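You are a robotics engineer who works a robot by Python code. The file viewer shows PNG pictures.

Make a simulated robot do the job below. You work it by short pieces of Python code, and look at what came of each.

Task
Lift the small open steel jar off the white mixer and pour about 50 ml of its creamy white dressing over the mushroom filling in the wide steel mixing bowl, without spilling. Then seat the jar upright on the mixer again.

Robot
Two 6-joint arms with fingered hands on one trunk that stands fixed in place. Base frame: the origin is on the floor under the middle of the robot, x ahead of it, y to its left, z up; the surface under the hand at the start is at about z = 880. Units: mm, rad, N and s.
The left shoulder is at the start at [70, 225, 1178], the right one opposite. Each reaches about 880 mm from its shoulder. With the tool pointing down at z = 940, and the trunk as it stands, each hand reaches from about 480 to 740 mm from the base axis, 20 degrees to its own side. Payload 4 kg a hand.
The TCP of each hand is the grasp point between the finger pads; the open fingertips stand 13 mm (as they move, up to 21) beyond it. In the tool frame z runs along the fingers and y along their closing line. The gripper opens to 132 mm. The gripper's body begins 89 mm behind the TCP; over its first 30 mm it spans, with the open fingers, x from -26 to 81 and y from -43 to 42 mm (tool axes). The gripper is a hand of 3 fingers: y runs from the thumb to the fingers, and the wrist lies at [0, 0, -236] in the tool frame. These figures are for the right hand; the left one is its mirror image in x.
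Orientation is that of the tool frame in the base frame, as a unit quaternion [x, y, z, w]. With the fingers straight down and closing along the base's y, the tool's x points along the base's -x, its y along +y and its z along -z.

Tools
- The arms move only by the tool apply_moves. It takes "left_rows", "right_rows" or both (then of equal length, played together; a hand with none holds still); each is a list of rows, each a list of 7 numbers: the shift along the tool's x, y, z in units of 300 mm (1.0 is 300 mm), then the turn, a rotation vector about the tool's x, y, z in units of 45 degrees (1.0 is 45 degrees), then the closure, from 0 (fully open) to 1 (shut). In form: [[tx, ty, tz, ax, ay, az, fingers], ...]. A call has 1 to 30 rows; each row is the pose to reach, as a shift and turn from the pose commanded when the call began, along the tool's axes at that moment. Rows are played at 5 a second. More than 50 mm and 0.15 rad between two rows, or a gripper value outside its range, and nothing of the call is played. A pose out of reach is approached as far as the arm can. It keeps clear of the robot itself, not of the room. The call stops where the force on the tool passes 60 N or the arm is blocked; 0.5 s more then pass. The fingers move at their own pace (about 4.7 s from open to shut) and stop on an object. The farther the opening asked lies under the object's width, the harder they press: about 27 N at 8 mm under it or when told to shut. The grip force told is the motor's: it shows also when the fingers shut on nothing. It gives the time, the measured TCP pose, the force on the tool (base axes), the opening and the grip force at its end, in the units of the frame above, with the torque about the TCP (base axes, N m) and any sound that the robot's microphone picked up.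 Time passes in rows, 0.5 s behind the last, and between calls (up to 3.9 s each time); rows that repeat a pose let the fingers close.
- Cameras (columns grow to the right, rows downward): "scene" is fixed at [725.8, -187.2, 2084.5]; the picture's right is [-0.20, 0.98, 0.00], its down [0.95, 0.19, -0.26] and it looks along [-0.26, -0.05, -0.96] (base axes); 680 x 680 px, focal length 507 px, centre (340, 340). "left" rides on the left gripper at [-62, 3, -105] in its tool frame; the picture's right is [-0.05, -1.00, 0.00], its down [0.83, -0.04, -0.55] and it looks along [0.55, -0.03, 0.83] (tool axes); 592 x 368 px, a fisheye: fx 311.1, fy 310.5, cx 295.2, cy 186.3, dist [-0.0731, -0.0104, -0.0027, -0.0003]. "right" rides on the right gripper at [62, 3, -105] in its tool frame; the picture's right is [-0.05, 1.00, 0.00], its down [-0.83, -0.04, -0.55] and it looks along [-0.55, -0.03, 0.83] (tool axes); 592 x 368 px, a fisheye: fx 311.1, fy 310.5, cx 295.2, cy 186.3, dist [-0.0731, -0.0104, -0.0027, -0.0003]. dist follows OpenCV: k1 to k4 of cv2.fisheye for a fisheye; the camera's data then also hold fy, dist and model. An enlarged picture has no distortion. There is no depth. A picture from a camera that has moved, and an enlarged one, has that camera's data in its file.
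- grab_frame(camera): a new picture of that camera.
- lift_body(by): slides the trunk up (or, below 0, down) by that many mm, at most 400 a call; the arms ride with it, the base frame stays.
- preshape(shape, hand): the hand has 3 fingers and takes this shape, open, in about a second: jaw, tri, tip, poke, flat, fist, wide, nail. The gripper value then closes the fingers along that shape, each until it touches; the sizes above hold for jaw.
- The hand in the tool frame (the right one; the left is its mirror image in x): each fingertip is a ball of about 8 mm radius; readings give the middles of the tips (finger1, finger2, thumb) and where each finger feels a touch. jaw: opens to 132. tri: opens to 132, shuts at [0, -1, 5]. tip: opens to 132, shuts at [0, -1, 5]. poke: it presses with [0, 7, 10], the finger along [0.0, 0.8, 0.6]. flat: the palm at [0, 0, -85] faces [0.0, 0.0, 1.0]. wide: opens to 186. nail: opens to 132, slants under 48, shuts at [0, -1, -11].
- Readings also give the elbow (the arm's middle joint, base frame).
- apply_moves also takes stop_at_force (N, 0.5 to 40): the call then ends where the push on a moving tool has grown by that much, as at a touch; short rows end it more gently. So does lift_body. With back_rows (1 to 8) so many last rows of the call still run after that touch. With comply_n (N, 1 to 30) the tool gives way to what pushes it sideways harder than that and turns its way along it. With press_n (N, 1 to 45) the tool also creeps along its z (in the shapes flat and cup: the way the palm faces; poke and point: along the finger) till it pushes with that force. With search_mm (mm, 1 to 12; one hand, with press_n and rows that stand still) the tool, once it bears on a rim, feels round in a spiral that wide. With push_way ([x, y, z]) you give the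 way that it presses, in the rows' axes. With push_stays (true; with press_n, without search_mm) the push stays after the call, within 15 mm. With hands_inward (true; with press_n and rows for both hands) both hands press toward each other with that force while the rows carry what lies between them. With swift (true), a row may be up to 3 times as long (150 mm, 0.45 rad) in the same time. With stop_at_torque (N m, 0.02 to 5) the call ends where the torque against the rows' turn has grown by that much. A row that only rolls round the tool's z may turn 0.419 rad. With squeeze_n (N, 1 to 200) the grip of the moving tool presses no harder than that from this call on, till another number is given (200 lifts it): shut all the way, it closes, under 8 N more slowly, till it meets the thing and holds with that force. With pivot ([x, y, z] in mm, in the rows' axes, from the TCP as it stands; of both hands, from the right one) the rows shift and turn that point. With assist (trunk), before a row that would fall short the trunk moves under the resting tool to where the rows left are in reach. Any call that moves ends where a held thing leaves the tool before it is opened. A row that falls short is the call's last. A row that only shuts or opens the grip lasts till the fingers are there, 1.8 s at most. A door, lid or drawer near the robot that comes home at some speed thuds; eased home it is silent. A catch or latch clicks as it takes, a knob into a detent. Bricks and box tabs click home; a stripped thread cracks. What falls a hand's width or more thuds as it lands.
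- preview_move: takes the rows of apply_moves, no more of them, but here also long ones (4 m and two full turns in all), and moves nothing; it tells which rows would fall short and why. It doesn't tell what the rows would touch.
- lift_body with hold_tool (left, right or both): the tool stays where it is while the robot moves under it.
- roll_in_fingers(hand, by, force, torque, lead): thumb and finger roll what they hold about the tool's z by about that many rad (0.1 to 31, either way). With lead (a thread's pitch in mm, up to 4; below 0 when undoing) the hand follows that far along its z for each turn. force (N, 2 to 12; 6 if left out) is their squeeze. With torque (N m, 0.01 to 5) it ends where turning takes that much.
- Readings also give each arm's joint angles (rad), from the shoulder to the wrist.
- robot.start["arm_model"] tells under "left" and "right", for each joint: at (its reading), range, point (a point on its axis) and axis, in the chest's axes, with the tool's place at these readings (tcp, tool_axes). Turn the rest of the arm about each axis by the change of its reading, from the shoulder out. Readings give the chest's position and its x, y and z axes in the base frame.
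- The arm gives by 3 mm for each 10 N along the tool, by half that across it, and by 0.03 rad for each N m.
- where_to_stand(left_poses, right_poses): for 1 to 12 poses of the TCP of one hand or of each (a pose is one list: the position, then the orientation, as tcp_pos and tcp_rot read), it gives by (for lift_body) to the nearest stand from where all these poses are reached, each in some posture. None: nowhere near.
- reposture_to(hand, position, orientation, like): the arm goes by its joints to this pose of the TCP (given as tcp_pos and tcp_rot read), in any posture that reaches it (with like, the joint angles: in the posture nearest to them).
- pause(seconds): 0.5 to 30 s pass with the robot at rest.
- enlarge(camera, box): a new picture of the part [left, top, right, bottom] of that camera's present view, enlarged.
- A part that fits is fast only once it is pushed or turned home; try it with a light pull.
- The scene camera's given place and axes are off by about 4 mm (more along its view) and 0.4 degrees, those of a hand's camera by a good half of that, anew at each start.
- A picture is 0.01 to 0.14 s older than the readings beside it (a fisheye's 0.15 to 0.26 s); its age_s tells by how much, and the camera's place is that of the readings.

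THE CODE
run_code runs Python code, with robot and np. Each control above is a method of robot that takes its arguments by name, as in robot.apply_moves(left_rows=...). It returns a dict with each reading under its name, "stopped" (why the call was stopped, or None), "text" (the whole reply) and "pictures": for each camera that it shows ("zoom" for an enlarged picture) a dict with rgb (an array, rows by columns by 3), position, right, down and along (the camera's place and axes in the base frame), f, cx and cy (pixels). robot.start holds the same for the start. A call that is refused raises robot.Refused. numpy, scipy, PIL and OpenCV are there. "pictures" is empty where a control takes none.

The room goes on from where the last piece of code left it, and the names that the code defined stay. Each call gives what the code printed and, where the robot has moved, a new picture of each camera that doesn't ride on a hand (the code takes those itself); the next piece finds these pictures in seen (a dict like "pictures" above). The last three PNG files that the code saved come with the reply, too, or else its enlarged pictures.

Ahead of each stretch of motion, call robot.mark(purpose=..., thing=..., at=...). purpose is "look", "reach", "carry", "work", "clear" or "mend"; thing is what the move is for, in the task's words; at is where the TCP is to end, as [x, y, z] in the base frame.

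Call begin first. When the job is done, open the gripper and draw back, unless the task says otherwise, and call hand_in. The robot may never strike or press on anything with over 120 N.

Request:
begin()

```text
The code runs in /workdir/runs/start0.
t: 0.0
left_tcp_pos: [547.3, 224.4, 1248.9]
left_tcp_rot: [0.0, 1.0, 0.0, -0.001]
left_contact_force: [-0.3, 0.3, 0.3]
left_torque: [0.01, 0.03, -0.02]
left_opening: 131.7
left_grip_force: 0.0
left_shape: jaw
left_fingertips: [[-12.0, 73.9, 4.6], [12.1, 73.2, 5.4], [-0.5, -75.4, 4.5]]
left_joint angles: [2.819, 0.0, 0.0, 1.272, 0.0, -1.527, 1.571]
left_elbow: [203.1, 224.4, 1473.7]
right_tcp_pos: [447.2, -447.4, 1325.1]
right_tcp_rot: [-0.002, 1.0, -0.002, -0.028]
right_contact_force: [0.9, 0.7, 0.2]
right_torque: [0.01, 0.04, 0.03]
right_opening: 131.9
right_grip_force: 0.0
right_shape: jaw
right_fingertips: [[11.8, 73.9, 5.1], [-11.7, 73.9, 4.6], [-0.4, -75.3, 3.7]]
right_joint angles: [3.0, 0.466, 0.0, 1.107, -0.492, -1.88, -1.789]
right_elbow: [140.6, -369.8, 1457.2]
trunk travel left (down, up): [-711.0, 129.0]
chest position: [23.7, -0.7, 1176.9]
chest axes: [[0.9998, 0.0003, -0.019], [-0.0003, 1.0, 0.0], [0.019, 0.0, 0.9998]]
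at 0 s; pictures: scene
```

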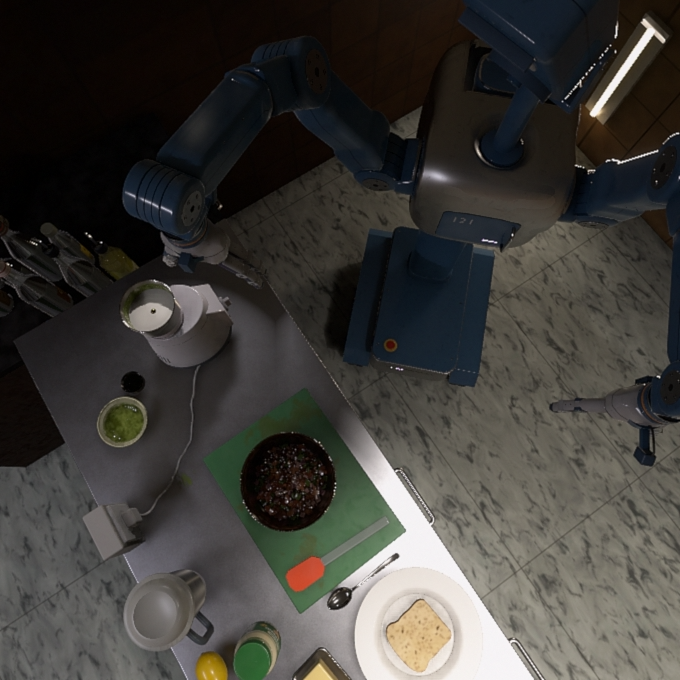

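```python
import numpy as np, cv2
from PIL import Image
s=robot.start
print(s.keys())
print(s['arm_model'])
print({k:v for k,v in s['pictures']['scene'].items() if k!='rgb'})
z1=robot.enlarge(camera='scene',box=[105,250,245,390])['pictures']['zoom']
Image.fromarray(z1['rgb']).save('z1.png')
print({k:v for k,v in z1.items() if k!='rgb'}, z1['rgb'].shape)
z2=robot.enlarge(camera='scene',box=[220,410,360,550])['pictures']['zoom']
Image.fromarray(z2['rgb']).save('z2.png')
r0=robot.grab_frame(camera='right')['pictures']['right']
Image.fromarray(r0['rgb']).save('r0.png')
print({k:v for k,v in r0.items() if k!='rgb'})
```

```text
dict_keys(['stopped', 'text', 't', 'left_tcp_pos', 'left_tcp_rot', 'left_contact_force', 'left_torque', 'left_opening', 'left_grip_force', 'left_shape', 'left_fingertips', 'left_joint angles', 'left_elbow', 'right_tcp_pos', 'right_tcp_rot', 'right_contact_force', 'right_torque', 'right_opening', 'right_grip_force', 'right_shape', 'right_fingertips', 'right_joint angles', 'right_elbow', 'trunk travel left (down, up)', 'chest position', 'chest axes', 'pictures', 'arm_model'])
{'left': {'at': [2.81801, -0.00035, 0.0, 1.27287, 0.00035, -1.52769, 1.57062], 'range': [[-1.15192, 2.96706], [-0.40143, 2.56563], [0.0, 0.0], [0.03491, 2.51327], [-2.86234, 2.86234], [-2.00713, 2.00713], [-3.00197, 3.00197]], 'point': [[47.6, 155.0, 1.3], [47.6, 225.0, 1.3], [76.6, 225.0, 93.7], [172.9, 224.9, 300.1], [274.7, 224.9, 329.4], [490.5, 224.9, 328.0], [492.5, 224.9, 273.0]], 'axis': [[0.0, -1.0, 0.0], [-0.954, 0.0, 0.2998], [0.0, 0.0, 0.0], [0.0001, 1.0, 0.0003], [-1.0, 0.0001, 0.0065], [-0.0001, -1.0, 0.0], [-0.0367, 0.0, 0.9993]], 'slides': [False, False, False, False, False, False, False], 'tcp': [499.2, 224.9, 91.8], 'tool_axes': [[-0.9993, 0.0003, -0.0367], [0.0003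, 1.0, 0.0], [0.0367, 0.0, -0.9993]]}, 'right': {'at': [3.00092, 0.4667, 0.0, 1.10706, -0.49236, -1.88007, -1.78949], 'range': [[-1.15192, 2.96706], [-0.40143, 2.56563], [0.0, 0.0], [0.03491, 2.51327], [-2.86234, 2.86234], [-2.00713, 2.00713], [-3.00197, 3.00197]], 'point': [[47.6, -155.0, 1.4], [47.6, -225.0, 1.4], [58.0, -268.5, 87.1], [112.3, -370.1, 283.7], [197.0, -402.6, 338.3], [399.1, -446.1, 400.5], [398.1, -446.2, 345.5]], 'axis': [[0.0, -1.0, 0.0], [0.9926, 0.0, -0.1213], [0.0, 0.0, 0.0], [0.0546, 0.8931, 0.4466], [0.9362, -0.2012, 0.288], [-0.2121, -0.9772, 0.0068], [-0.0182, -0.003, -0.9998]], 'slides': [False, False, False, False, False, False, False], 'tcp': [394.7, -446.8, 164.2], 'tool_axes': [[-0.9998, -0.0049, 0.0182], [-0.005, 1.0, -0.0029], [-0.0182, -0.003, -0.9998]]}}
{'position': array([ 725.8, -187.2, 2084.5]), 'right': array([-0.1972,  0.9804,  0.    ]), 'down': array([ 0.9461,  0.1903, -0.2622]), 'along': array([-0.2571, -0.0517, -0.965 ]), 'f': 506.7, 'cx': 340.0, 'cy': 340.0, 'age_s': 0.044}
{'position': array([ 725.8, -187.2, 2084.5]), 'right': array([-0.1972,  0.9804,  0.    ]), 'down': array([ 0.9461,  0.1903, -0.2622]), 'along': array([-0.2571, -0.0517, -0.965 ]), 'f': 2461.0, 'cx': 1141.4, 'cy': 437.1, 'age_s': 0.044} (680, 680, 3)
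{'position': array([ 388.5, -444.1, 1433. ]), 'right': array([ 0.0477,  0.9988, -0.0052]), 'down': array([ 0.861 , -0.0384,  0.5073]), 'along': array([ 0.5065, -0.0288, -0.8618]), 'f': 311.1, 'cx': 295.2, 'cy': 186.3, 'fy': 310.5, 'dist': array([-0.0731, -0.0104, -0.0027, -0.0003]), 'model': 'fisheye', 'age_s': 0.218}
at 0 s; pictures: z1.png, z2.png, r0.png
```

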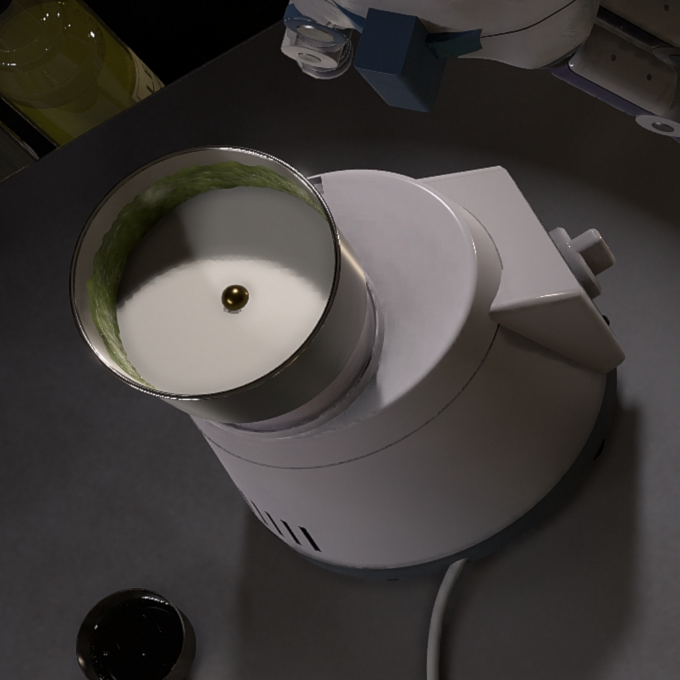

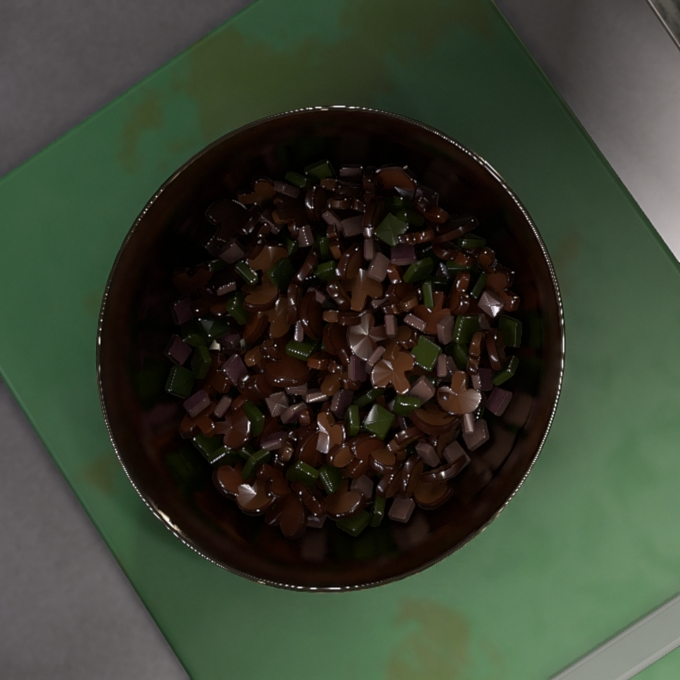

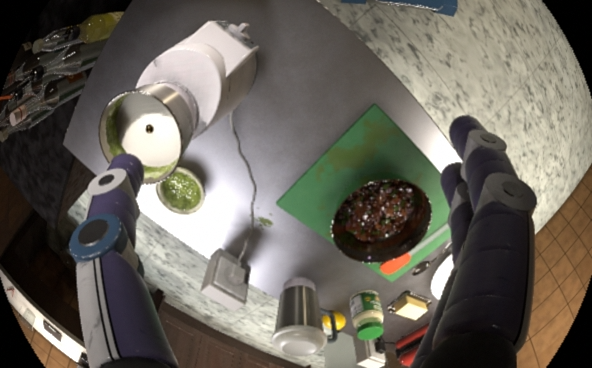

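```python
def meta(p): return {k:v for k,v in p.items() if k!='rgb'}
rz1=robot.enlarge(camera='right',box=[80,10,280,210])['pictures']['zoom']
Image.fromarray(rz1['rgb']).save('rz1.png'); print(meta(rz1), rz1['rgb'].shape)
rz2=robot.enlarge(camera='right',box=[310,150,450,290])['pictures']['zoom']
Image.fromarray(rz2['rgb']).save('rz2.png'); print(meta(rz2))
l0=robot.grab_frame(camera='left')['pictures']['left']
Image.fromarray(l0['rgb']).save('l0.png'); print(meta(l0))
```

```text
{'position': array([ 388.5, -444.1, 1433. ]), 'right': array([ 0.0477,  0.9988, -0.0052]), 'down': array([ 0.861 , -0.0384,  0.5073]), 'along': array([ 0.5065, -0.0288, -0.8618]), 'f': 543.6, 'cx': 618.5, 'cy': 523.2, 'age_s': 0.218} (592, 592, 3)
{'position': array([ 388.5, -444.1, 1433. ]), 'right': array([ 0.0477,  0.9988, -0.0052]), 'down': array([ 0.861 , -0.0384,  0.5073]), 'along': array([ 0.5065, -0.0288, -0.8618]), 'f': 1092.9, 'cx': -52.7, 'cy': 151.6, 'age_s': 0.218}
{'position': array([ 609.4,  228.4, 1354.8]), 'right': array([ 0.0512, -0.9987,  0.0029]), 'down': array([-0.8303, -0.041 ,  0.5557]), 'along': array([-0.5549, -0.0309, -0.8314]), 'f': 311.1, 'cx': 295.2, 'cy': 186.3, 'fy': 310.5, 'dist': array([-0.0731, -0.0104, -0.0027, -0.0003]), 'model': 'fisheye', 'age_s': 0.161}
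at 0 s; pictures: rz1.png, rz2.png, l0.png
```

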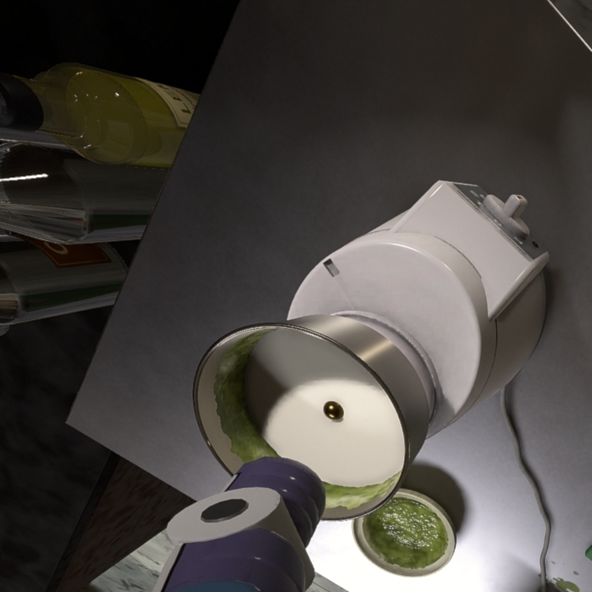

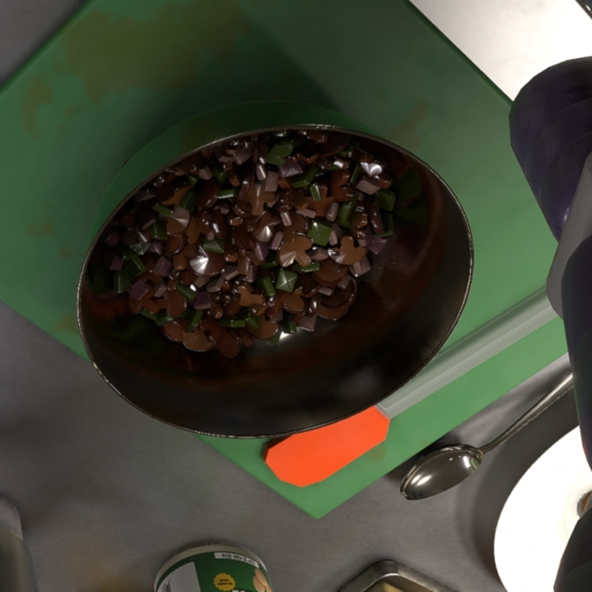

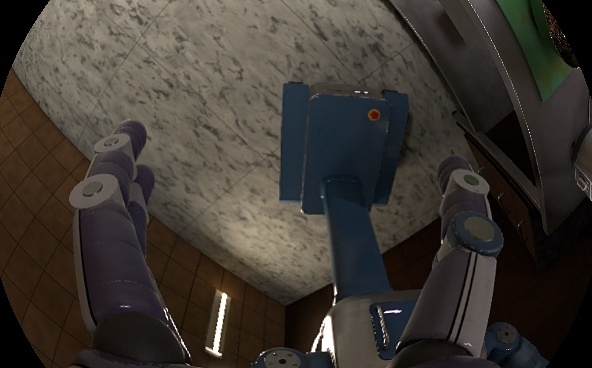

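```python
def ray(p,u,v):
    if p.get('model')=='fisheye':
        K=np.array([[p['f'],0,p['cx']],[0,p['fy'],p['cy']],[0,0,1.]])
        xy=cv2.fisheye.undistortPoints(np.array([[[u,v]]],float),K,np.array(p['dist'],float))[0,0]
    else:
        xy=np.array([(u-p['cx'])/p['f'],(v-p['cy'])/p.get('fy',p['f'])])
    d=np.array(p['along'])+xy[0]*np.array(p['right'])+xy[1]*np.array(p['down'])
    return np.array(p['position'],float), d/np.linalg.norm(d)
def proj(p,X):
    X=np.atleast_2d(np.array(X,float))-np.array(p['position'])
    c=np.stack([X@p['right'],X@p['down'],X@p['along']],1)
    if p.get('model')=='fisheye':
        r=np.hypot(c[:,0],c[:,1]); th=np.arctan2(r,c[:,2]); k=p['dist']
        td=th*(1+k[0]*th**2+k[1]*th**4+k[2]*th**6+k[3]*th**8)
        return np.stack([p['cx']+p['f']*td*c[:,0]/r,p['cy']+p['fy']*td*c[:,1]/r],1)
    return np.stack([p['cx']+p['f']*c[:,0]/c[:,2],p['cy']+p['f']*c[:,1]/c[:,2]],1)
def tri(obs):
    A=np.zeros((3,3));b=np.zeros(3);R=[]
    for p,u,v in obs:
        o,d=ray(p,u,v);M=np.eye(3)-np.outer(d,d);A+=M;b+=M@o;R.append((o,M))
    X=np.linalg.solve(A,b)
    return X,[round(float(np.linalg.norm(M@(X-o))),2) for o,M in R]
def onz(p,u,v,z):
    o,d=ray(p,u,v); return o+d*(z-o[2])/d[2]
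np.set_printoptions(precision=3,suppress=True)
print('nut',tri([(z1,235,297),(rz1,333,410)]))
print('knob',tri([(z1,599,250),(rz1,517,201)]))
print('panel corner',tri([(z1,501,167),(rz1,441,181)]))
print('panel corner2',tri([(z1,579,292),(rz1,533,261)]))
print('slot',tri([(z1,318,187),(rz1,331,268)]))
print('green cube',tri([(z2,426,353),(rz2,320,234)]))
print('green cube2',tri([(z2,378,420),(rz2,287,280)]))
sc=s['pictures']['scene']
print('board corner',tri([(sc,300,613),(rz2,318,518)]))
print('table corner',tri([(sc,14,341),(rz1,66,422)]))
z3=robot.enlarge(camera='scene',box=[110,265,200,355])['pictures']['zoom']
Image.fromarray(z3['rgb']).save('z3.png')
rz3=robot.enlarge(camera='right',box=[92,65,222,195])['pictures']['zoom']
Image.fromarray(rz3['rgb']).save('rz3.png')
print(proj(l0,[[490,-560,1100]]))
lz=robot.enlarge(camera='left',box=[512,120,592,200])['pictures']['zoom']
Image.fromarray(lz['rgb']).save('lz.png')
```

```text
nut (array([ 484.841, -616.27 , 1125.622]), [1.42, 1.42])
knob (array([ 383.56 , -524.425,  952.838]), [0.79, 0.79])
panel corner (array([ 370.222, -563.187, 1009.447]), [0.3, 0.3])
panel corner2 (array([ 421.509, -510.412, 1008.202]), [2.15, 2.15])
slot (array([ 414.312, -621.106, 1068.703]), [1.78, 1.78])
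green cube (array([ 750.014, -254.499,  925.606]), [0.38, 0.38])
green cube2 (array([ 782.585, -269.332,  924.574]), [0.63, 0.63])
board corner (array([1013.1  , -215.53 ,  899.197]), [0.15, 0.15])
table corner (array([  563.185, -1042.177,   879.99 ]), [3.98, 3.98])
[[617.833 182.121]]
at 0 s; pictures: z3.png, rz3.png, lz.png
```

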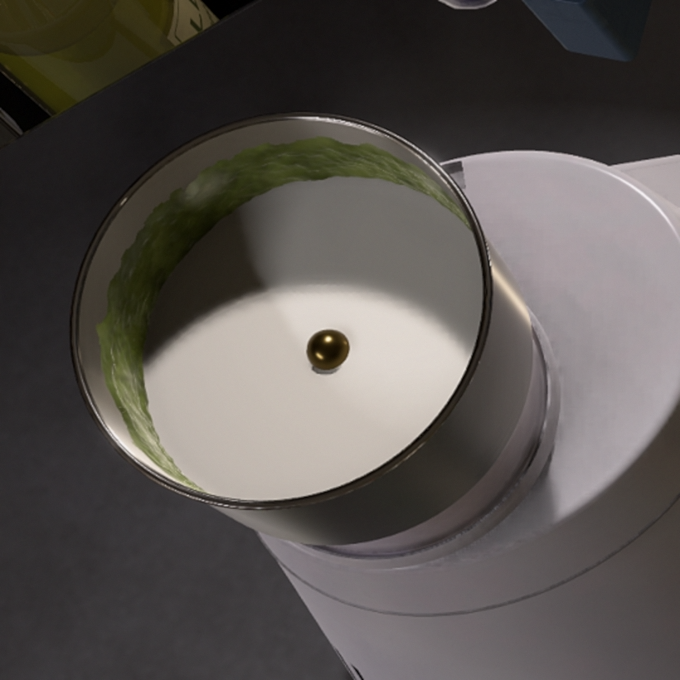

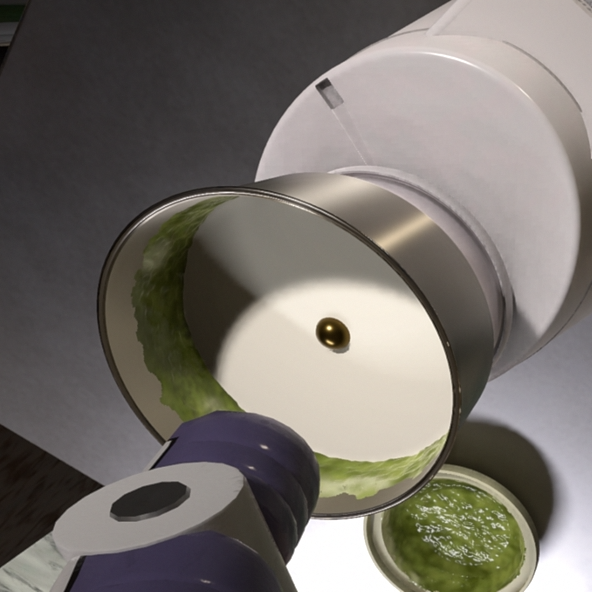

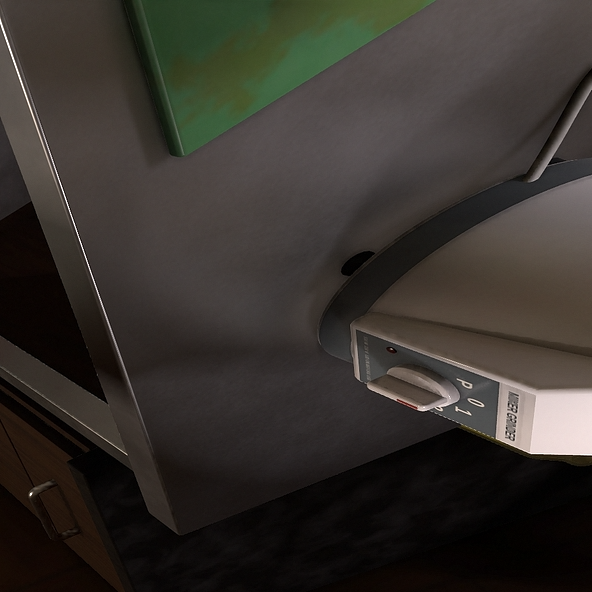

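```python
from scipy.optimize import least_squares
def circ(c,r,n=720):
    a=np.linspace(0,2*np.pi,n); return np.stack([c[0]+r*np.cos(a),c[1]+r*np.sin(a),np.full(n,c[2])],1)
def fitc(obs,x0):
    def f(x):
        res=[]
        for p,pts in obs:
            for u,v in pts:
                X=onz(p,u,v,x[2]); res.append(np.hypot(X[0]-x[0],X[1]-x[1])-x[3])
        return res
    r=least_squares(f,x0); return r.x,np.round(r.fun,1)
def overlay(p,curves,name,scale=1.5,gamma=1.0):
    im=(255*(p['rgb']/255.)**gamma).astype(np.uint8)
    im=cv2.resize(im,None,fx=scale,fy=scale,interpolation=cv2.INTER_CUBIC)
    cols=[(255,0,0),(0,255,0),(0,128,255),(255,255,0),(255,0,255),(0,255,255)]
    for i,c in enumerate(curves):
        for u,v in proj(p,c)[::4]:
            if abs(u)<5000 and abs(v)<5000: cv2.circle(im,(int(round((u+.5)*scale-.5)),int(round((v+.5)*scale-.5))),1,cols[i%6],-1)
    Image.fromarray(im).save(name)
rim,res=fitc([(z3,[(70,325),(305,112),(493,282),(255,511),(122,195),(440,163),(430,435),(120,460)]),(rz3,[(97,305),(220,186),(461,400),(340,519),(160,441),(400,265)])],[485,-616,1160,50]);print(rim,res)
bowl,res=fitc([(z2,[(96,350),(330,105),(566,345),(330,592),(166,524),(487,163)]),(rz2,[(77,305),(305,124),(474,255),(235,438),(100,375),(400,388)])],[755,-280,980,100]);print(bowl,res)
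liq,res=fitc([(z3,[(143,360),(160,290),(215,225),(280,185),(350,177),(420,195),(165,445)]),(rz3,[(183,295),(195,240),(225,203),(205,365),(235,400),(350,460),(400,456),(440,437)])],[485,-616,1120,45]);print(liq,res)
overlay(z3,[circ(rim[:3],rim[3]),circ(liq[:3],liq[3])],'o1.png',gamma=.7)
overlay(rz3,[circ(rim[:3],rim[3]),circ(liq[:3],liq[3])],'o2.png',gamma=.7)
overlay(rz2,[circ(bowl[:3],bowl[3])],'o3.png',gamma=.7)
```

```text
[ 485.385 -615.108 1161.081   54.235] [-1.9 -1.6  0.6  0.4 -2.2 -0.   0.3  0.1  2.6  1.6 -1.1 -0.1  1.5 -0.2]
[ 752.684 -293.067  976.023  102.183] [-0.  -0.6 -0.4 -0.1 -0.7 -0.9  0.1  1.2  0.5  0.2  0.4  0.3]
[ 485.022 -615.736 1129.145   47.622] [-1.5 -1.6 -2.4 -1.  -1.  -0.5 -0.7  1.8  1.7  2.5  1.7  0.5  0.5 -0.1
  0.2]
at 0 s; pictures: o1.png, o2.png, o3.png
```

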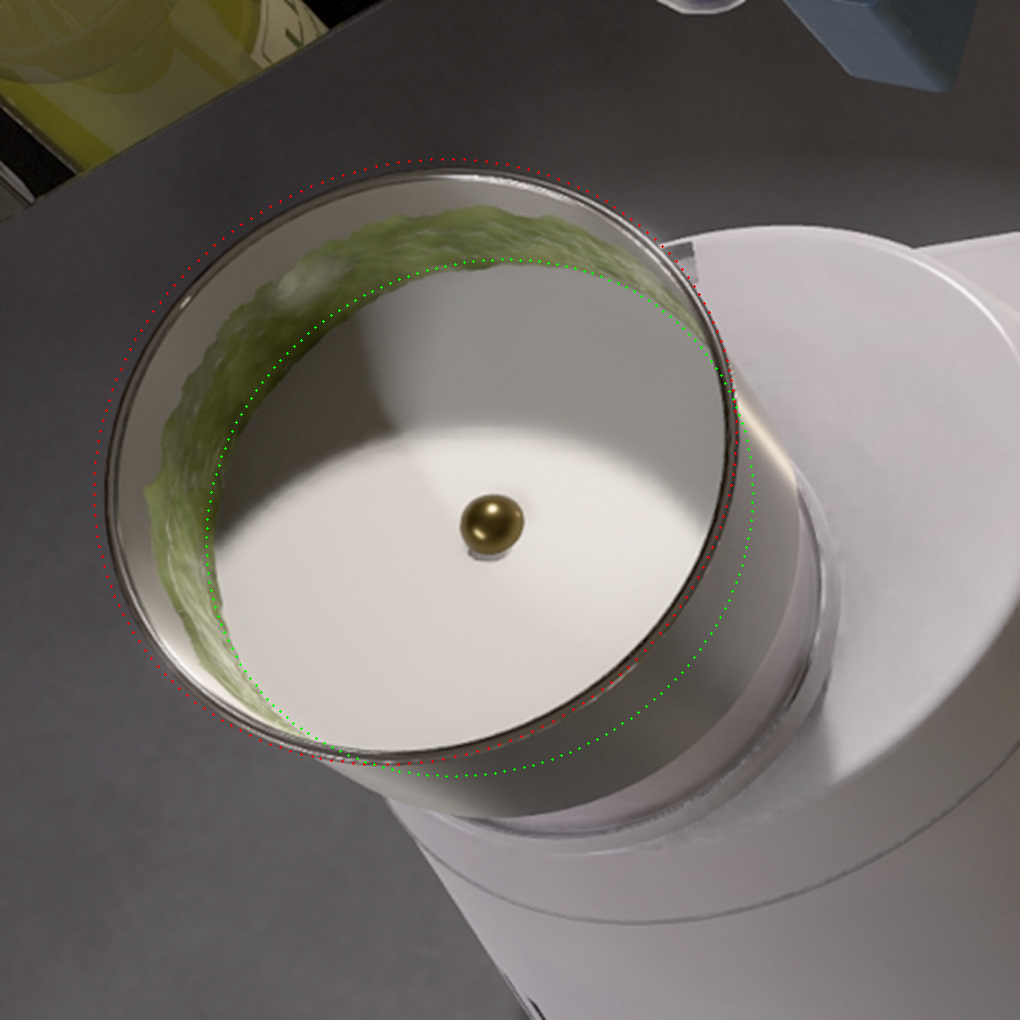

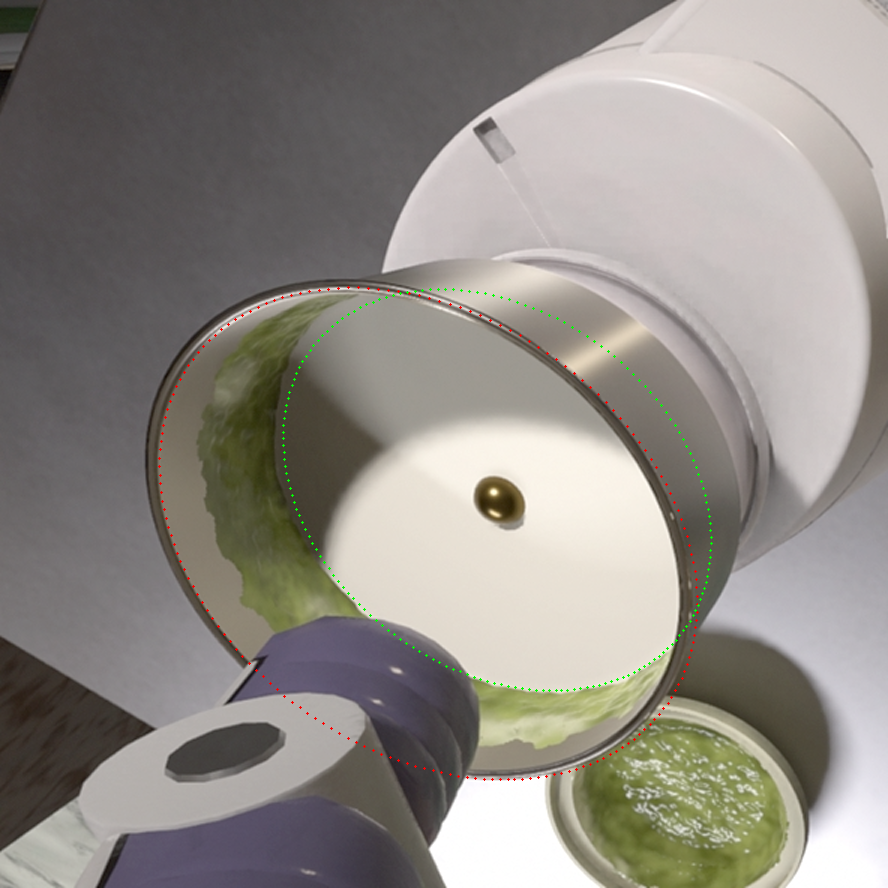

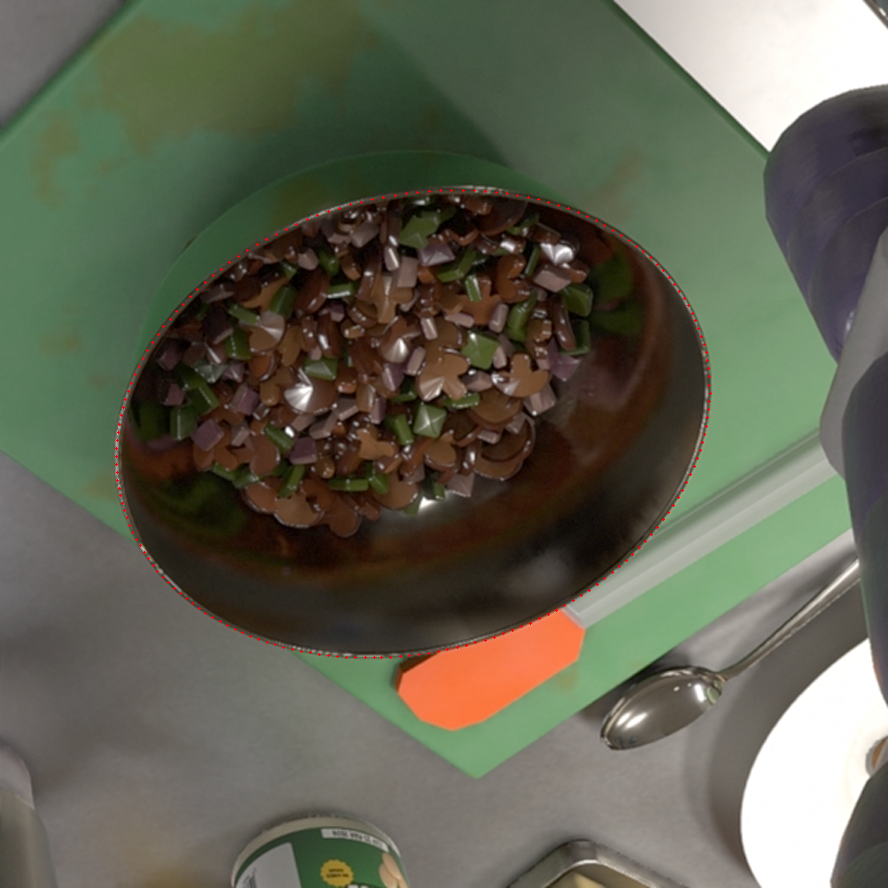

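```python
from scipy.spatial.transform import Rotation as Rot, Slerp
AM=s['arm_model']
Cp=np.array(s['chest position']);CA=np.array(s['chest axes']).T
def fk(q,hand='right',Cp=Cp,CA=CA):
    m=AM[hand];R=np.eye(3);t=np.zeros(3);pts=[]
    for i in range(7):
        p=np.array(m['point'][i]);a=np.array(m['axis'][i])
        pts.append(Cp+CA@(R@p+t))
        if np.linalg.norm(a)<.5: continue
        Ri=Rot.from_rotvec(a/np.linalg.norm(a)*(q[i]-m['at'][i])).as_matrix()
        t=t+R@(p-Ri@p);R=R@Ri
    return Cp+CA@(R@np.array(m['tcp'])+t),CA@R@np.array(m['tool_axes']).T,np.array(pts)
for h in ['left','right']:
    p,R,pts=fk(s[h+'_joint angles'],h);print(h,p,s[h+'_tcp_pos']);print(R);print(Rot.from_quat(s[h+'_tcp_rot']).as_matrix());print(pts,s[h+'_elbow'])
im=(255*(sc['rgb']/255.)**0.45).astype(np.uint8)
im=cv2.resize(im,None,fx=1.5,fy=1.5)
Image.fromarray(im).save('bright.png')
def tips(r,h):
    R=Rot.from_quat(r[h+'_tcp_rot']).as_matrix();return np.array(r[h+'_tcp_pos'])+np.array(r[h+'_fingertips'])@R.T
zl=robot.enlarge(camera='scene',box=[540,340,680,480])['pictures']['zoom']
zr=robot.enlarge(camera='scene',box=[150,190,280,320])['pictures']['zoom']
for p,h,n in [(zl,'left','zl.png'),(zr,'right','zr.png')]:
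    im=(255*(p['rgb']/255.)**0.6).astype(np.uint8).copy()
    for u,v in proj(p,tips(s,h)): cv2.circle(im,(int(u),int(v)),3,(255,0,0),-1)
    Image.fromarray(im).save(n)
```

```text
left [ 524.745  224.51  1259.929] [547.3, 224.4, 1248.9]
[[-1.   -0.    0.02]
 [-0.    1.    0.  ]
 [-0.02  0.   -1.  ]]
[[-1.     0.    -0.002]
 [ 0.     1.     0.   ]
 [ 0.002  0.    -1.   ]]
[[  71.269  154.314 1177.295]
 [  71.248  224.314 1177.295]
 [ 101.907  224.357 1269.156]
 [ 201.906  224.365 1473.784]
 [ 304.192  224.416 1501.335]
 [ 519.932  224.503 1496.236]
 [ 521.027  224.504 1441.212]] [203.1, 224.4, 1473.7]
right [ 421.778 -447.171 1333.413] [447.2, -447.4, 1325.1]
[[-0.999 -0.005 -0.038]
 [-0.005  1.    -0.003]
 [ 0.038 -0.003 -0.999]]
[[-0.998 -0.004 -0.056]
 [-0.004  1.    -0.004]
 [ 0.056 -0.004 -0.998]]
[[  71.364 -155.686 1177.395]
 [  71.385 -225.686 1177.395]
 [  83.507 -269.122 1262.9  ]
 [ 141.752 -370.565 1458.445]
 [ 227.53  -402.996 1511.374]
 [ 430.838 -446.38  1569.575]
 [ 428.753 -446.501 1514.607]] [140.6, -369.8, 1457.2]
at 0 s; pictures: bright.png, zl.png, zr.png
```

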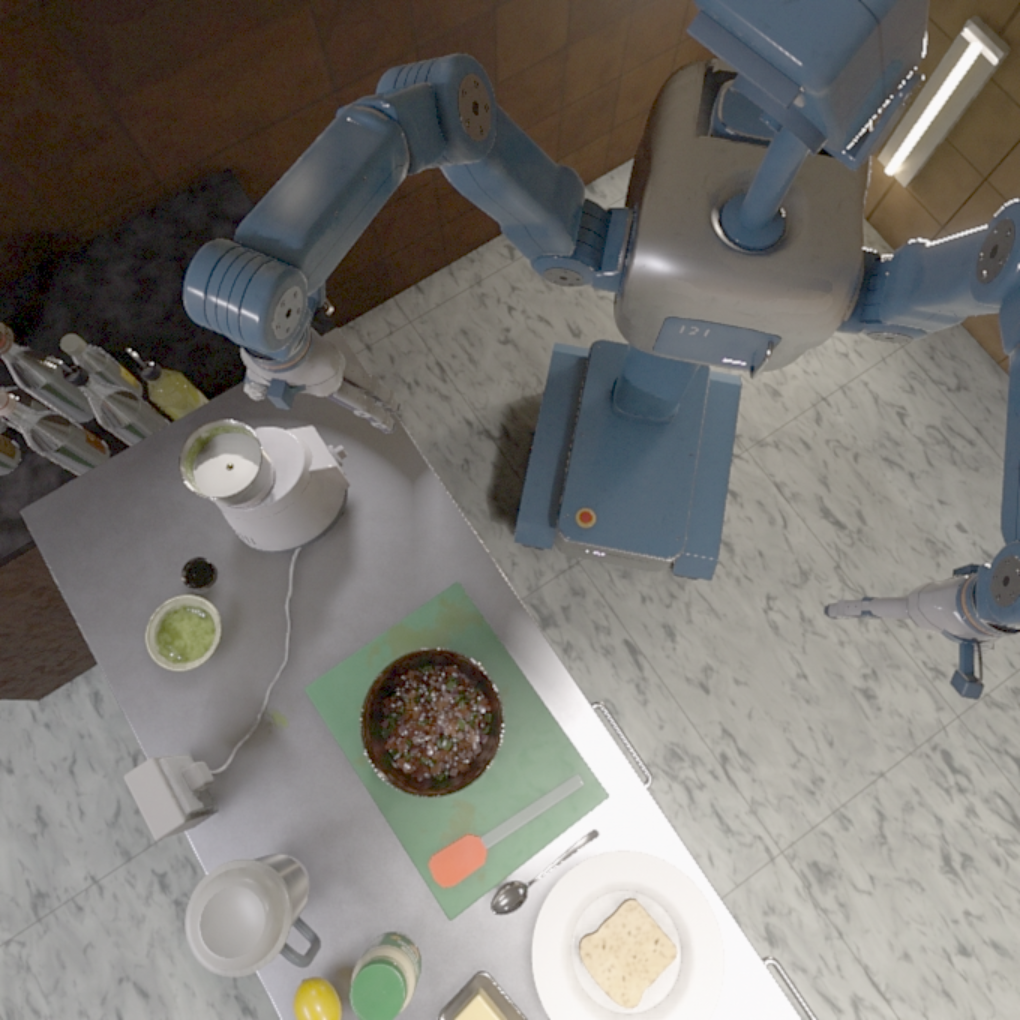

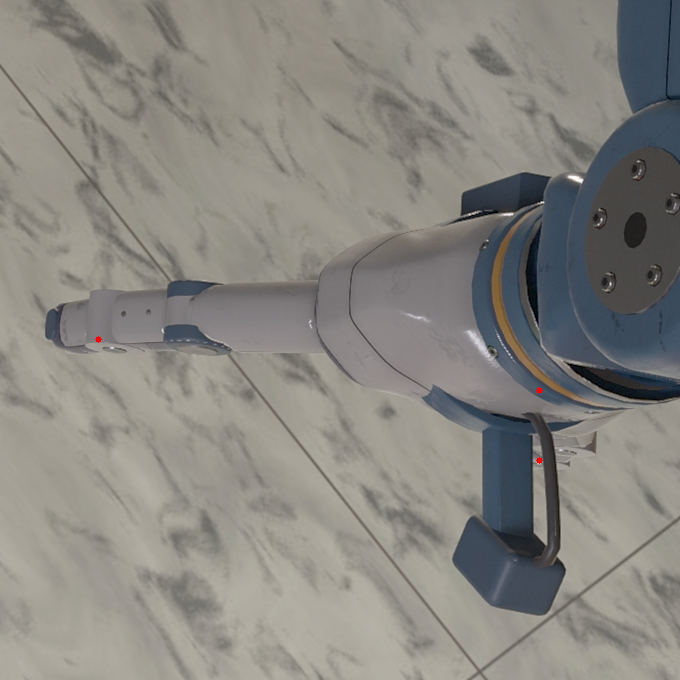

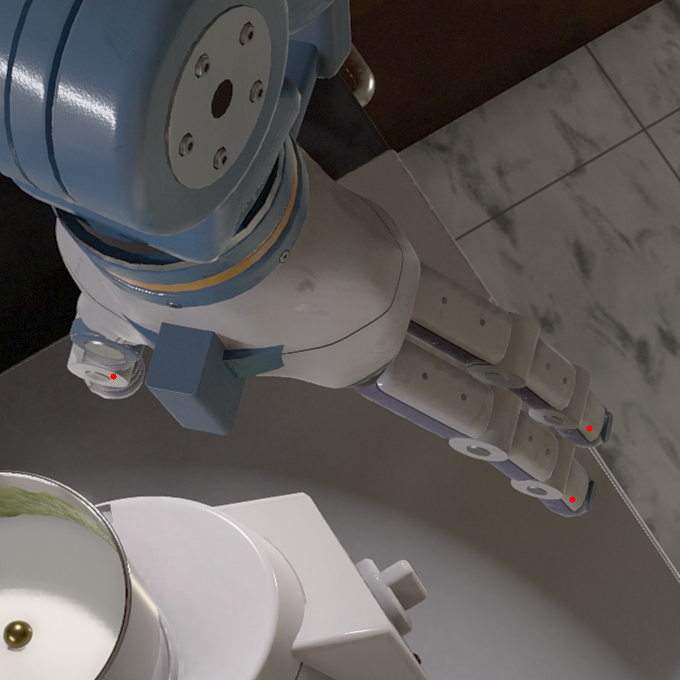

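```python
def pose(r,h='right'): return np.array(r[h+'_tcp_pos'],float),Rot.from_quat(r[h+'_tcp_rot']).as_matrix()
P0,R0=pose(s)
def ontoolx(p,u,v,x,P=P0,R=R0):
    o,d=ray(p,u,v);o=R.T@(o-P);d=R.T@d;return o+d*(x-o[0])/d[0]
for n,u,v,x in [('th tip',125,169,0),('th dip',107,181,10),('th pip',93,235,12),('f tip',465,131,12),('f dip',489,141,22),('f pip',511,190,24)]:
    print(n,ontoolx(r0,u,v,x))
print('board corners',tri([(sc,304,389),(r0,374,103)]),tri([(sc,203,461),(r0,277,203)]))
print('board corner 3 views',tri([(sc,304,389),(r0,374,103),(lz,184,154)]))
print('table near corner',tri([(zr,392,151),(lz,182,535)]))
print('oil top', onz(sc,88,234,1150),onz(sc,88,234,1000), tri([(sc,101,249),(rz1,8,100)]))
# circles on the jar axis
def fit_axis(obs,c,x0):
    def f(x):
        return [np.hypot(*(onz(p,u,v,x[0])[:2]-c[id(p)]))-x[1] for p,pts in obs for u,v in pts]
    r=least_squares(f,x0);return r.x,np.round(r.fun,1)
top,res=fitc([(z1,[(330,171),(400,178),(455,215),(474,270),(458,340),(400,397),(320,432),(250,436)]),(rz1,[(289,315),(310,272),(360,240),(420,250),(465,295),(480,360),(468,400)])],[485,-616,1075,80]);print('top',top,res)
bot,res=fitc([(z3,[(532,320),(525,400),(480,475),(410,527),(320,545),(270,535)]),(rz3,[(320,172),(380,184),(430,216),(470,265),(492,330)])],[485,-616,1100,48]);print('steel bottom',bot,res)
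col,res=fitc([(z3,[(560,385),(550,450),(505,515),(440,555),(370,569)]),(rz3,[(350,166),(410,177),(460,213),(500,265),(514,310),(505,350)])],[485,-616,1080,45]);print('collar',col,res)
```

```text
th tip [  0.    -87.006  15.509]
th dip [ 10.    -78.379 -12.108]
th pip [ 12.    -62.873 -47.875]
f tip [12.    81.549 15.804]
f dip [ 22.     73.861 -15.453]
f pip [ 24.     59.827 -49.876]
board corners (array([ 540.071, -309.815,  883.398]), [2.92, 2.92]) (array([ 751.531, -503.757,  882.969]), [0.69, 0.69])
board corner 3 views (array([ 540.921, -310.263,  886.082]), [2.09, 3.98, 2.05])
table near corner (array([ 141.64 , -613.337,  882.218]), [0.1, 0.1])
oil top [ 359.303 -781.792 1150.   ] [ 300.476 -877.232 1000.   ] (array([ 310.442, -864.971,  957.258]), [5.72, 5.72])
top [ 461.597 -603.536 1060.601   62.197] [-2.4  0.3  3.3  2.1 -0.9 -5.3 -1.6  6.3  1.  -3.4 -0.8  2.1  1.2 -1.1
 -0.6]
steel bottom [ 484.481 -616.463 1111.105   50.53 ] [ 0.7  0.5  0.1  0.5  0.2 -0.4 -0.2  0.4 -0.1 -0.8 -1. ]
collar [ 485.72  -616.283 1079.129   47.783] [ 1.1  1.5  0.9 -0.  -0.4  0.7  0.  -1.7 -1.1  0.1 -1.1]
at 0 s; pictures: none, as the robot has not moved
```

```python
# the model is rotated about the floor origin against the TCP readings; correct that
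pm,Rm,_=fk(s['right_joint angles'])
Rcor=R0@Rm.T; tcor=P0-Rcor@pm; print(Rot.from_matrix(Rcor).as_rotvec(),tcor)
def FK(q,dz=0):
    p,R,pts=fk(q,Cp=Cp+CA[:,2]*dz);return Rcor@p+tcor,Rcor@R,pts@Rcor.T+tcor
rng=np.array(AM['right']['range']);idx=[0,1,3,4,5,6]
def IK(P,R,q0,dz=0):
    def f(x):
        q=np.zeros(7);q[idx]=x;p,Rr,_=FK(q,dz)
        return np.r_[(p-P)/200,Rot.from_matrix(Rr@R.T).as_rotvec()]
    lo,hi=rng[idx,0],rng[idx,1]
    r=least_squares(f,np.clip(np.array(q0)[idx],lo+1e-4,hi-1e-4),bounds=(lo,hi),max_nfev=60)
    q=np.zeros(7);q[idx]=r.x;return q,np.linalg.norm(r.fun)
def Rtool(head,pitch):
    h=np.radians(head);p=np.radians(pitch)
    z=np.array([np.cos(h)*np.cos(p),np.sin(h)*np.cos(p),-np.sin(p)])
    x=np.array([np.cos(h)*np.sin(p),np.sin(h)*np.sin(p),np.cos(p)])
    return np.stack([x,np.cross(z,x),z],1)
def allIK(P,R,n=14,dz=0):
    out=[];rs=np.random.RandomState(0)
    for i in range(n):
        q,e=IK(P,R,rs.uniform(rng[:,0],rng[:,1]),dz)
        if e<1e-3 and not any(np.abs(q-o).max()<.02 for o in out): out.append(q)
    return sorted(out,key=lambda q:q[4])
J=np.array([485,-616,1135.])
import time;t0=time.time()
for head in [-70,-45,-20,5]:
    for pitch in [10,30]:
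        print(head,pitch)
        for q in allIK(J,Rtool(head,pitch)): print('   ',q,FK(q)[2][3].round())
print(time.time()-t0)
```

```text
[-0.001  0.018 -0.001] [ 1.847 -0.823 -0.766]
-70 10
-70 30
-45 10
-45 30
-20 10
-20 30
5 10
5 30
3.442981243133545
at 0 s; pictures: none, as the robot has not moved
```

```python
q0=np.array(s['right_joint angles'])
print(IK(P0,R0,q0))
def quat(R): return Rot.from_matrix(R).as_quat().tolist()
for head in [-70,-45,-20,5]:
    for pitch in [10,30,50,70]:
        rs=np.random.RandomState(0)
        best=min([IK(J,Rtool(head,pitch),rs.uniform(rng[:,0],rng[:,1])) for i in range(8)],key=lambda a:a[1])
        w=robot.where_to_stand(right_poses=[list(J)+quat(Rtool(head,pitch))])
        print(head,pitch,best[0],round(best[1],3),'|',w['text'][:120].replace('\n',' '))
```

```text
(array([ 2.967,  0.459,  0.   ,  1.063, -0.483, -1.906, -1.805]), np.float64(0.02530763011043801))
-70 10 [ 2.967  1.235  0.     2.137 -2.718 -1.736 -2.763] 0.031 | by: 0.0
-70 30 [ 2.967  0.947  0.     1.966 -2.128 -1.46  -2.785] 0.12 | by: 100.0
-70 50 [ 2.967  0.859  0.     1.675  1.549  1.308 -0.037] 0.143 | by: 100.0
-70 70 [ 2.967  0.899  0.     1.403  1.948  1.371 -0.43 ] 0.055 | by: 100.0
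-45 10 [2.967 1.37  0.    2.166 0.185 1.617 0.242] 0.346 | by: None
-45 30 [ 2.967  1.023  0.     2.002 -2.292 -1.351 -2.964] 0.4 | by: None
-45 50 [ 2.967  0.893  0.     1.563  1.686  1.184 -0.557] 0.337 | by: None
-45 70 [ 2.967  0.93   0.     1.328  2.042  1.342 -0.944] 0.136 | by: None
-20 10 [2.967 1.456 0.    2.149 0.043 1.422 0.149] 0.667 | by: None
-20 30 [ 2.967  1.024  0.     1.87   0.993  1.064 -0.227] 0.677 | by: None
-20 50 [ 2.967  0.994  0.     1.241 -0.993 -1.185  1.649] 0.428 | by: None
-20 70 [ 2.967  0.977  0.     1.223 -0.962 -1.355  1.634] 0.165 | by: None
5 10 [ 2.967  1.499  0.     0.792  0.029 -1.3    0.036] 0.575 | by: None
5 30 [ 2.967  1.277  0.     0.859 -0.356 -1.306  0.514] 0.507 | by: None
5 50 [ 2.967  1.12   0.     1.003 -0.648 -1.333  0.875] 0.345 | by: None
5 70 [ 2.967  1.026  0.     1.127 -0.831 -1.406  1.087] 0.133 | by: -100.0
at 0 s; pictures: scene
```

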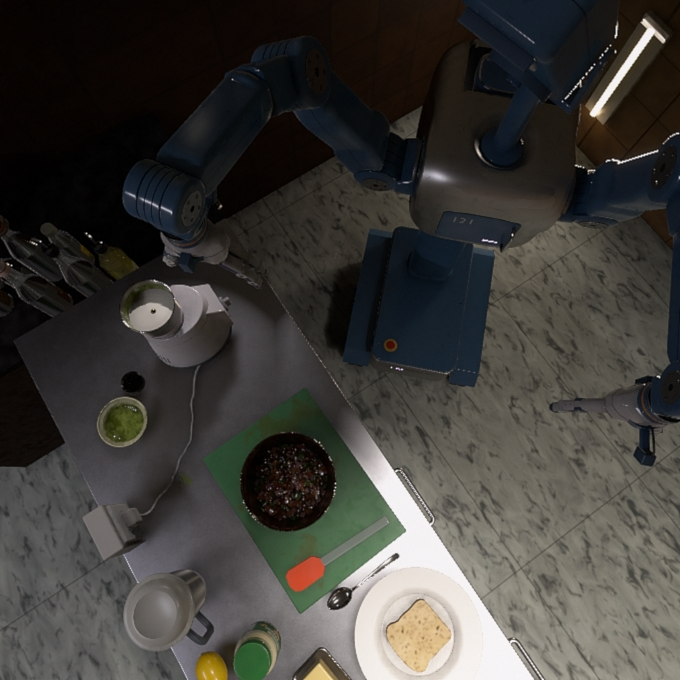

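```python
def wristIK(W,dz=0):
    def f(x):
        q=np.array([x[0],x[1],0,x[2],0,0,0]);return FK(q,dz)[2][5]-W
    r=least_squares(f,[2.5,.5,1.2],max_nfev=40);return r.x,np.linalg.norm(r.fun)
for dz in [0,120]:
    print('dz',dz)
    for pitch in [0,15,30,45,60,75,90]:
        row=[]
        for head in [-110,-90,-70,-55,-40,-10]:
            R=Rtool(head,pitch);x,e=wristIK(J-236*R[:,2],dz);row.append('%4d:%.2f/%.2f/%.2f%s'%(head,*x,'' if e<1 else '!'))
        print(pitch,' '.join(row))
fz=robot.enlarge(camera='right',box=[400,100,592,368])['pictures']['zoom']
im=cv2.resize((255*(r0['rgb']/255.)**0.6).astype(np.uint8),None,fx=2,fy=2,interpolation=cv2.INTER_CUBIC)
for u,v in proj(r0,tips(s,'right')): cv2.circle(im,(int(2*u),int(2*v)),3,(255,0,0),-1)
Image.fromarray(im).save('tips.png')
```

```text
dz 0
0 -110:2.32/0.48/1.53  -90:2.53/0.66/1.90  -70:2.92/1.37/2.16  -55:3.00/1.57/2.17!  -40:2.97/1.57/2.09!  -10:2.91/1.57/1.47!
15 -110:2.46/0.51/1.54  -90:2.70/0.70/1.89  -70:3.19/1.50/2.14  -55:3.24/1.57/2.14!  -40:3.25/1.57/2.06!  -10:3.28/1.57/1.46!
30 -110:2.59/0.56/1.51  -90:2.83/0.75/1.82  -70:3.55/1.82/2.04  -55:3.44/1.57/2.04!  -40:3.48/1.57/1.95!  -10:3.55/1.57/1.48!
45 -110:2.69/0.63/1.44  -90:2.92/0.80/1.70  -70:3.23/1.15/1.88  -55:3.56/1.57/1.90!  -40:3.61/1.57/1.81!  -10:3.67/1.57/1.50!
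60 -110:2.75/0.72/1.34  -90:2.94/0.84/1.53  -70:3.15/1.03/1.65  -55:3.35/1.24/1.70  -40:3.66/1.57/1.69!  -10:3.70/1.57/1.50!
75 -110:2.79/0.80/1.20  -90:2.90/0.86/1.31  -70:3.00/0.94/1.38  -55:3.07/1.00/1.41  -40:3.13/1.06/1.41  -10:3.17/1.12/1.35
90 -110:2.77/0.87/1.03  -90:2.77/0.87/1.03  -70:2.77/0.87/1.03  -55:2.77/0.87/1.03  -40:2.77/0.87/1.03  -10:2.77/0.87/1.03
dz 120
0 -110:2.02/0.44/1.43  -90:2.17/0.58/1.80  -70:2.34/0.97/2.05  -55:2.59/1.57/2.10!  -40:2.50/1.57/2.01!  -10:2.35/1.57/1.53!
15 -110:2.19/0.49/1.51  -90:2.37/0.67/1.86  -70:2.66/1.24/2.11  -55:2.79/1.57/2.12!  -40:2.72/1.57/2.03!  -10:2.61/1.57/1.49!
30 -110:2.35/0.58/1.55  -90:2.56/0.79/1.86  -70:3.03/1.57/2.07!  -55:3.00/1.57/2.06!  -40:2.98/1.57/1.97!  -10:2.93/1.57/1.47!
45 -110:2.50/0.70/1.54  -90:2.72/0.91/1.79  -70:3.18/1.57/1.95!  -55:3.18/1.57/1.92!  -40:3.18/1.57/1.84!  -10:3.19/1.57/1.47!
60 -110:2.62/0.83/1.49  -90:2.81/1.01/1.67  -70:3.41/1.72/1.79  -55:3.30/1.57/1.76!  -40:3.31/1.57/1.70!  -10:3.32/1.57/1.47!
75 -110:2.71/0.95/1.39  -90:2.83/1.05/1.48  -70:2.97/1.19/1.55  -55:3.11/1.32/1.58  -40:3.36/1.57/1.58!  -10:3.36/1.57/1.48!
90 -110:2.74/1.04/1.25  -90:2.74/1.04/1.25  -70:2.74/1.04/1.25  -55:2.74/1.04/1.25  -40:2.74/1.04/1.25  -10:2.74/1.04/1.25
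at 0 s; pictures: tips.png
```

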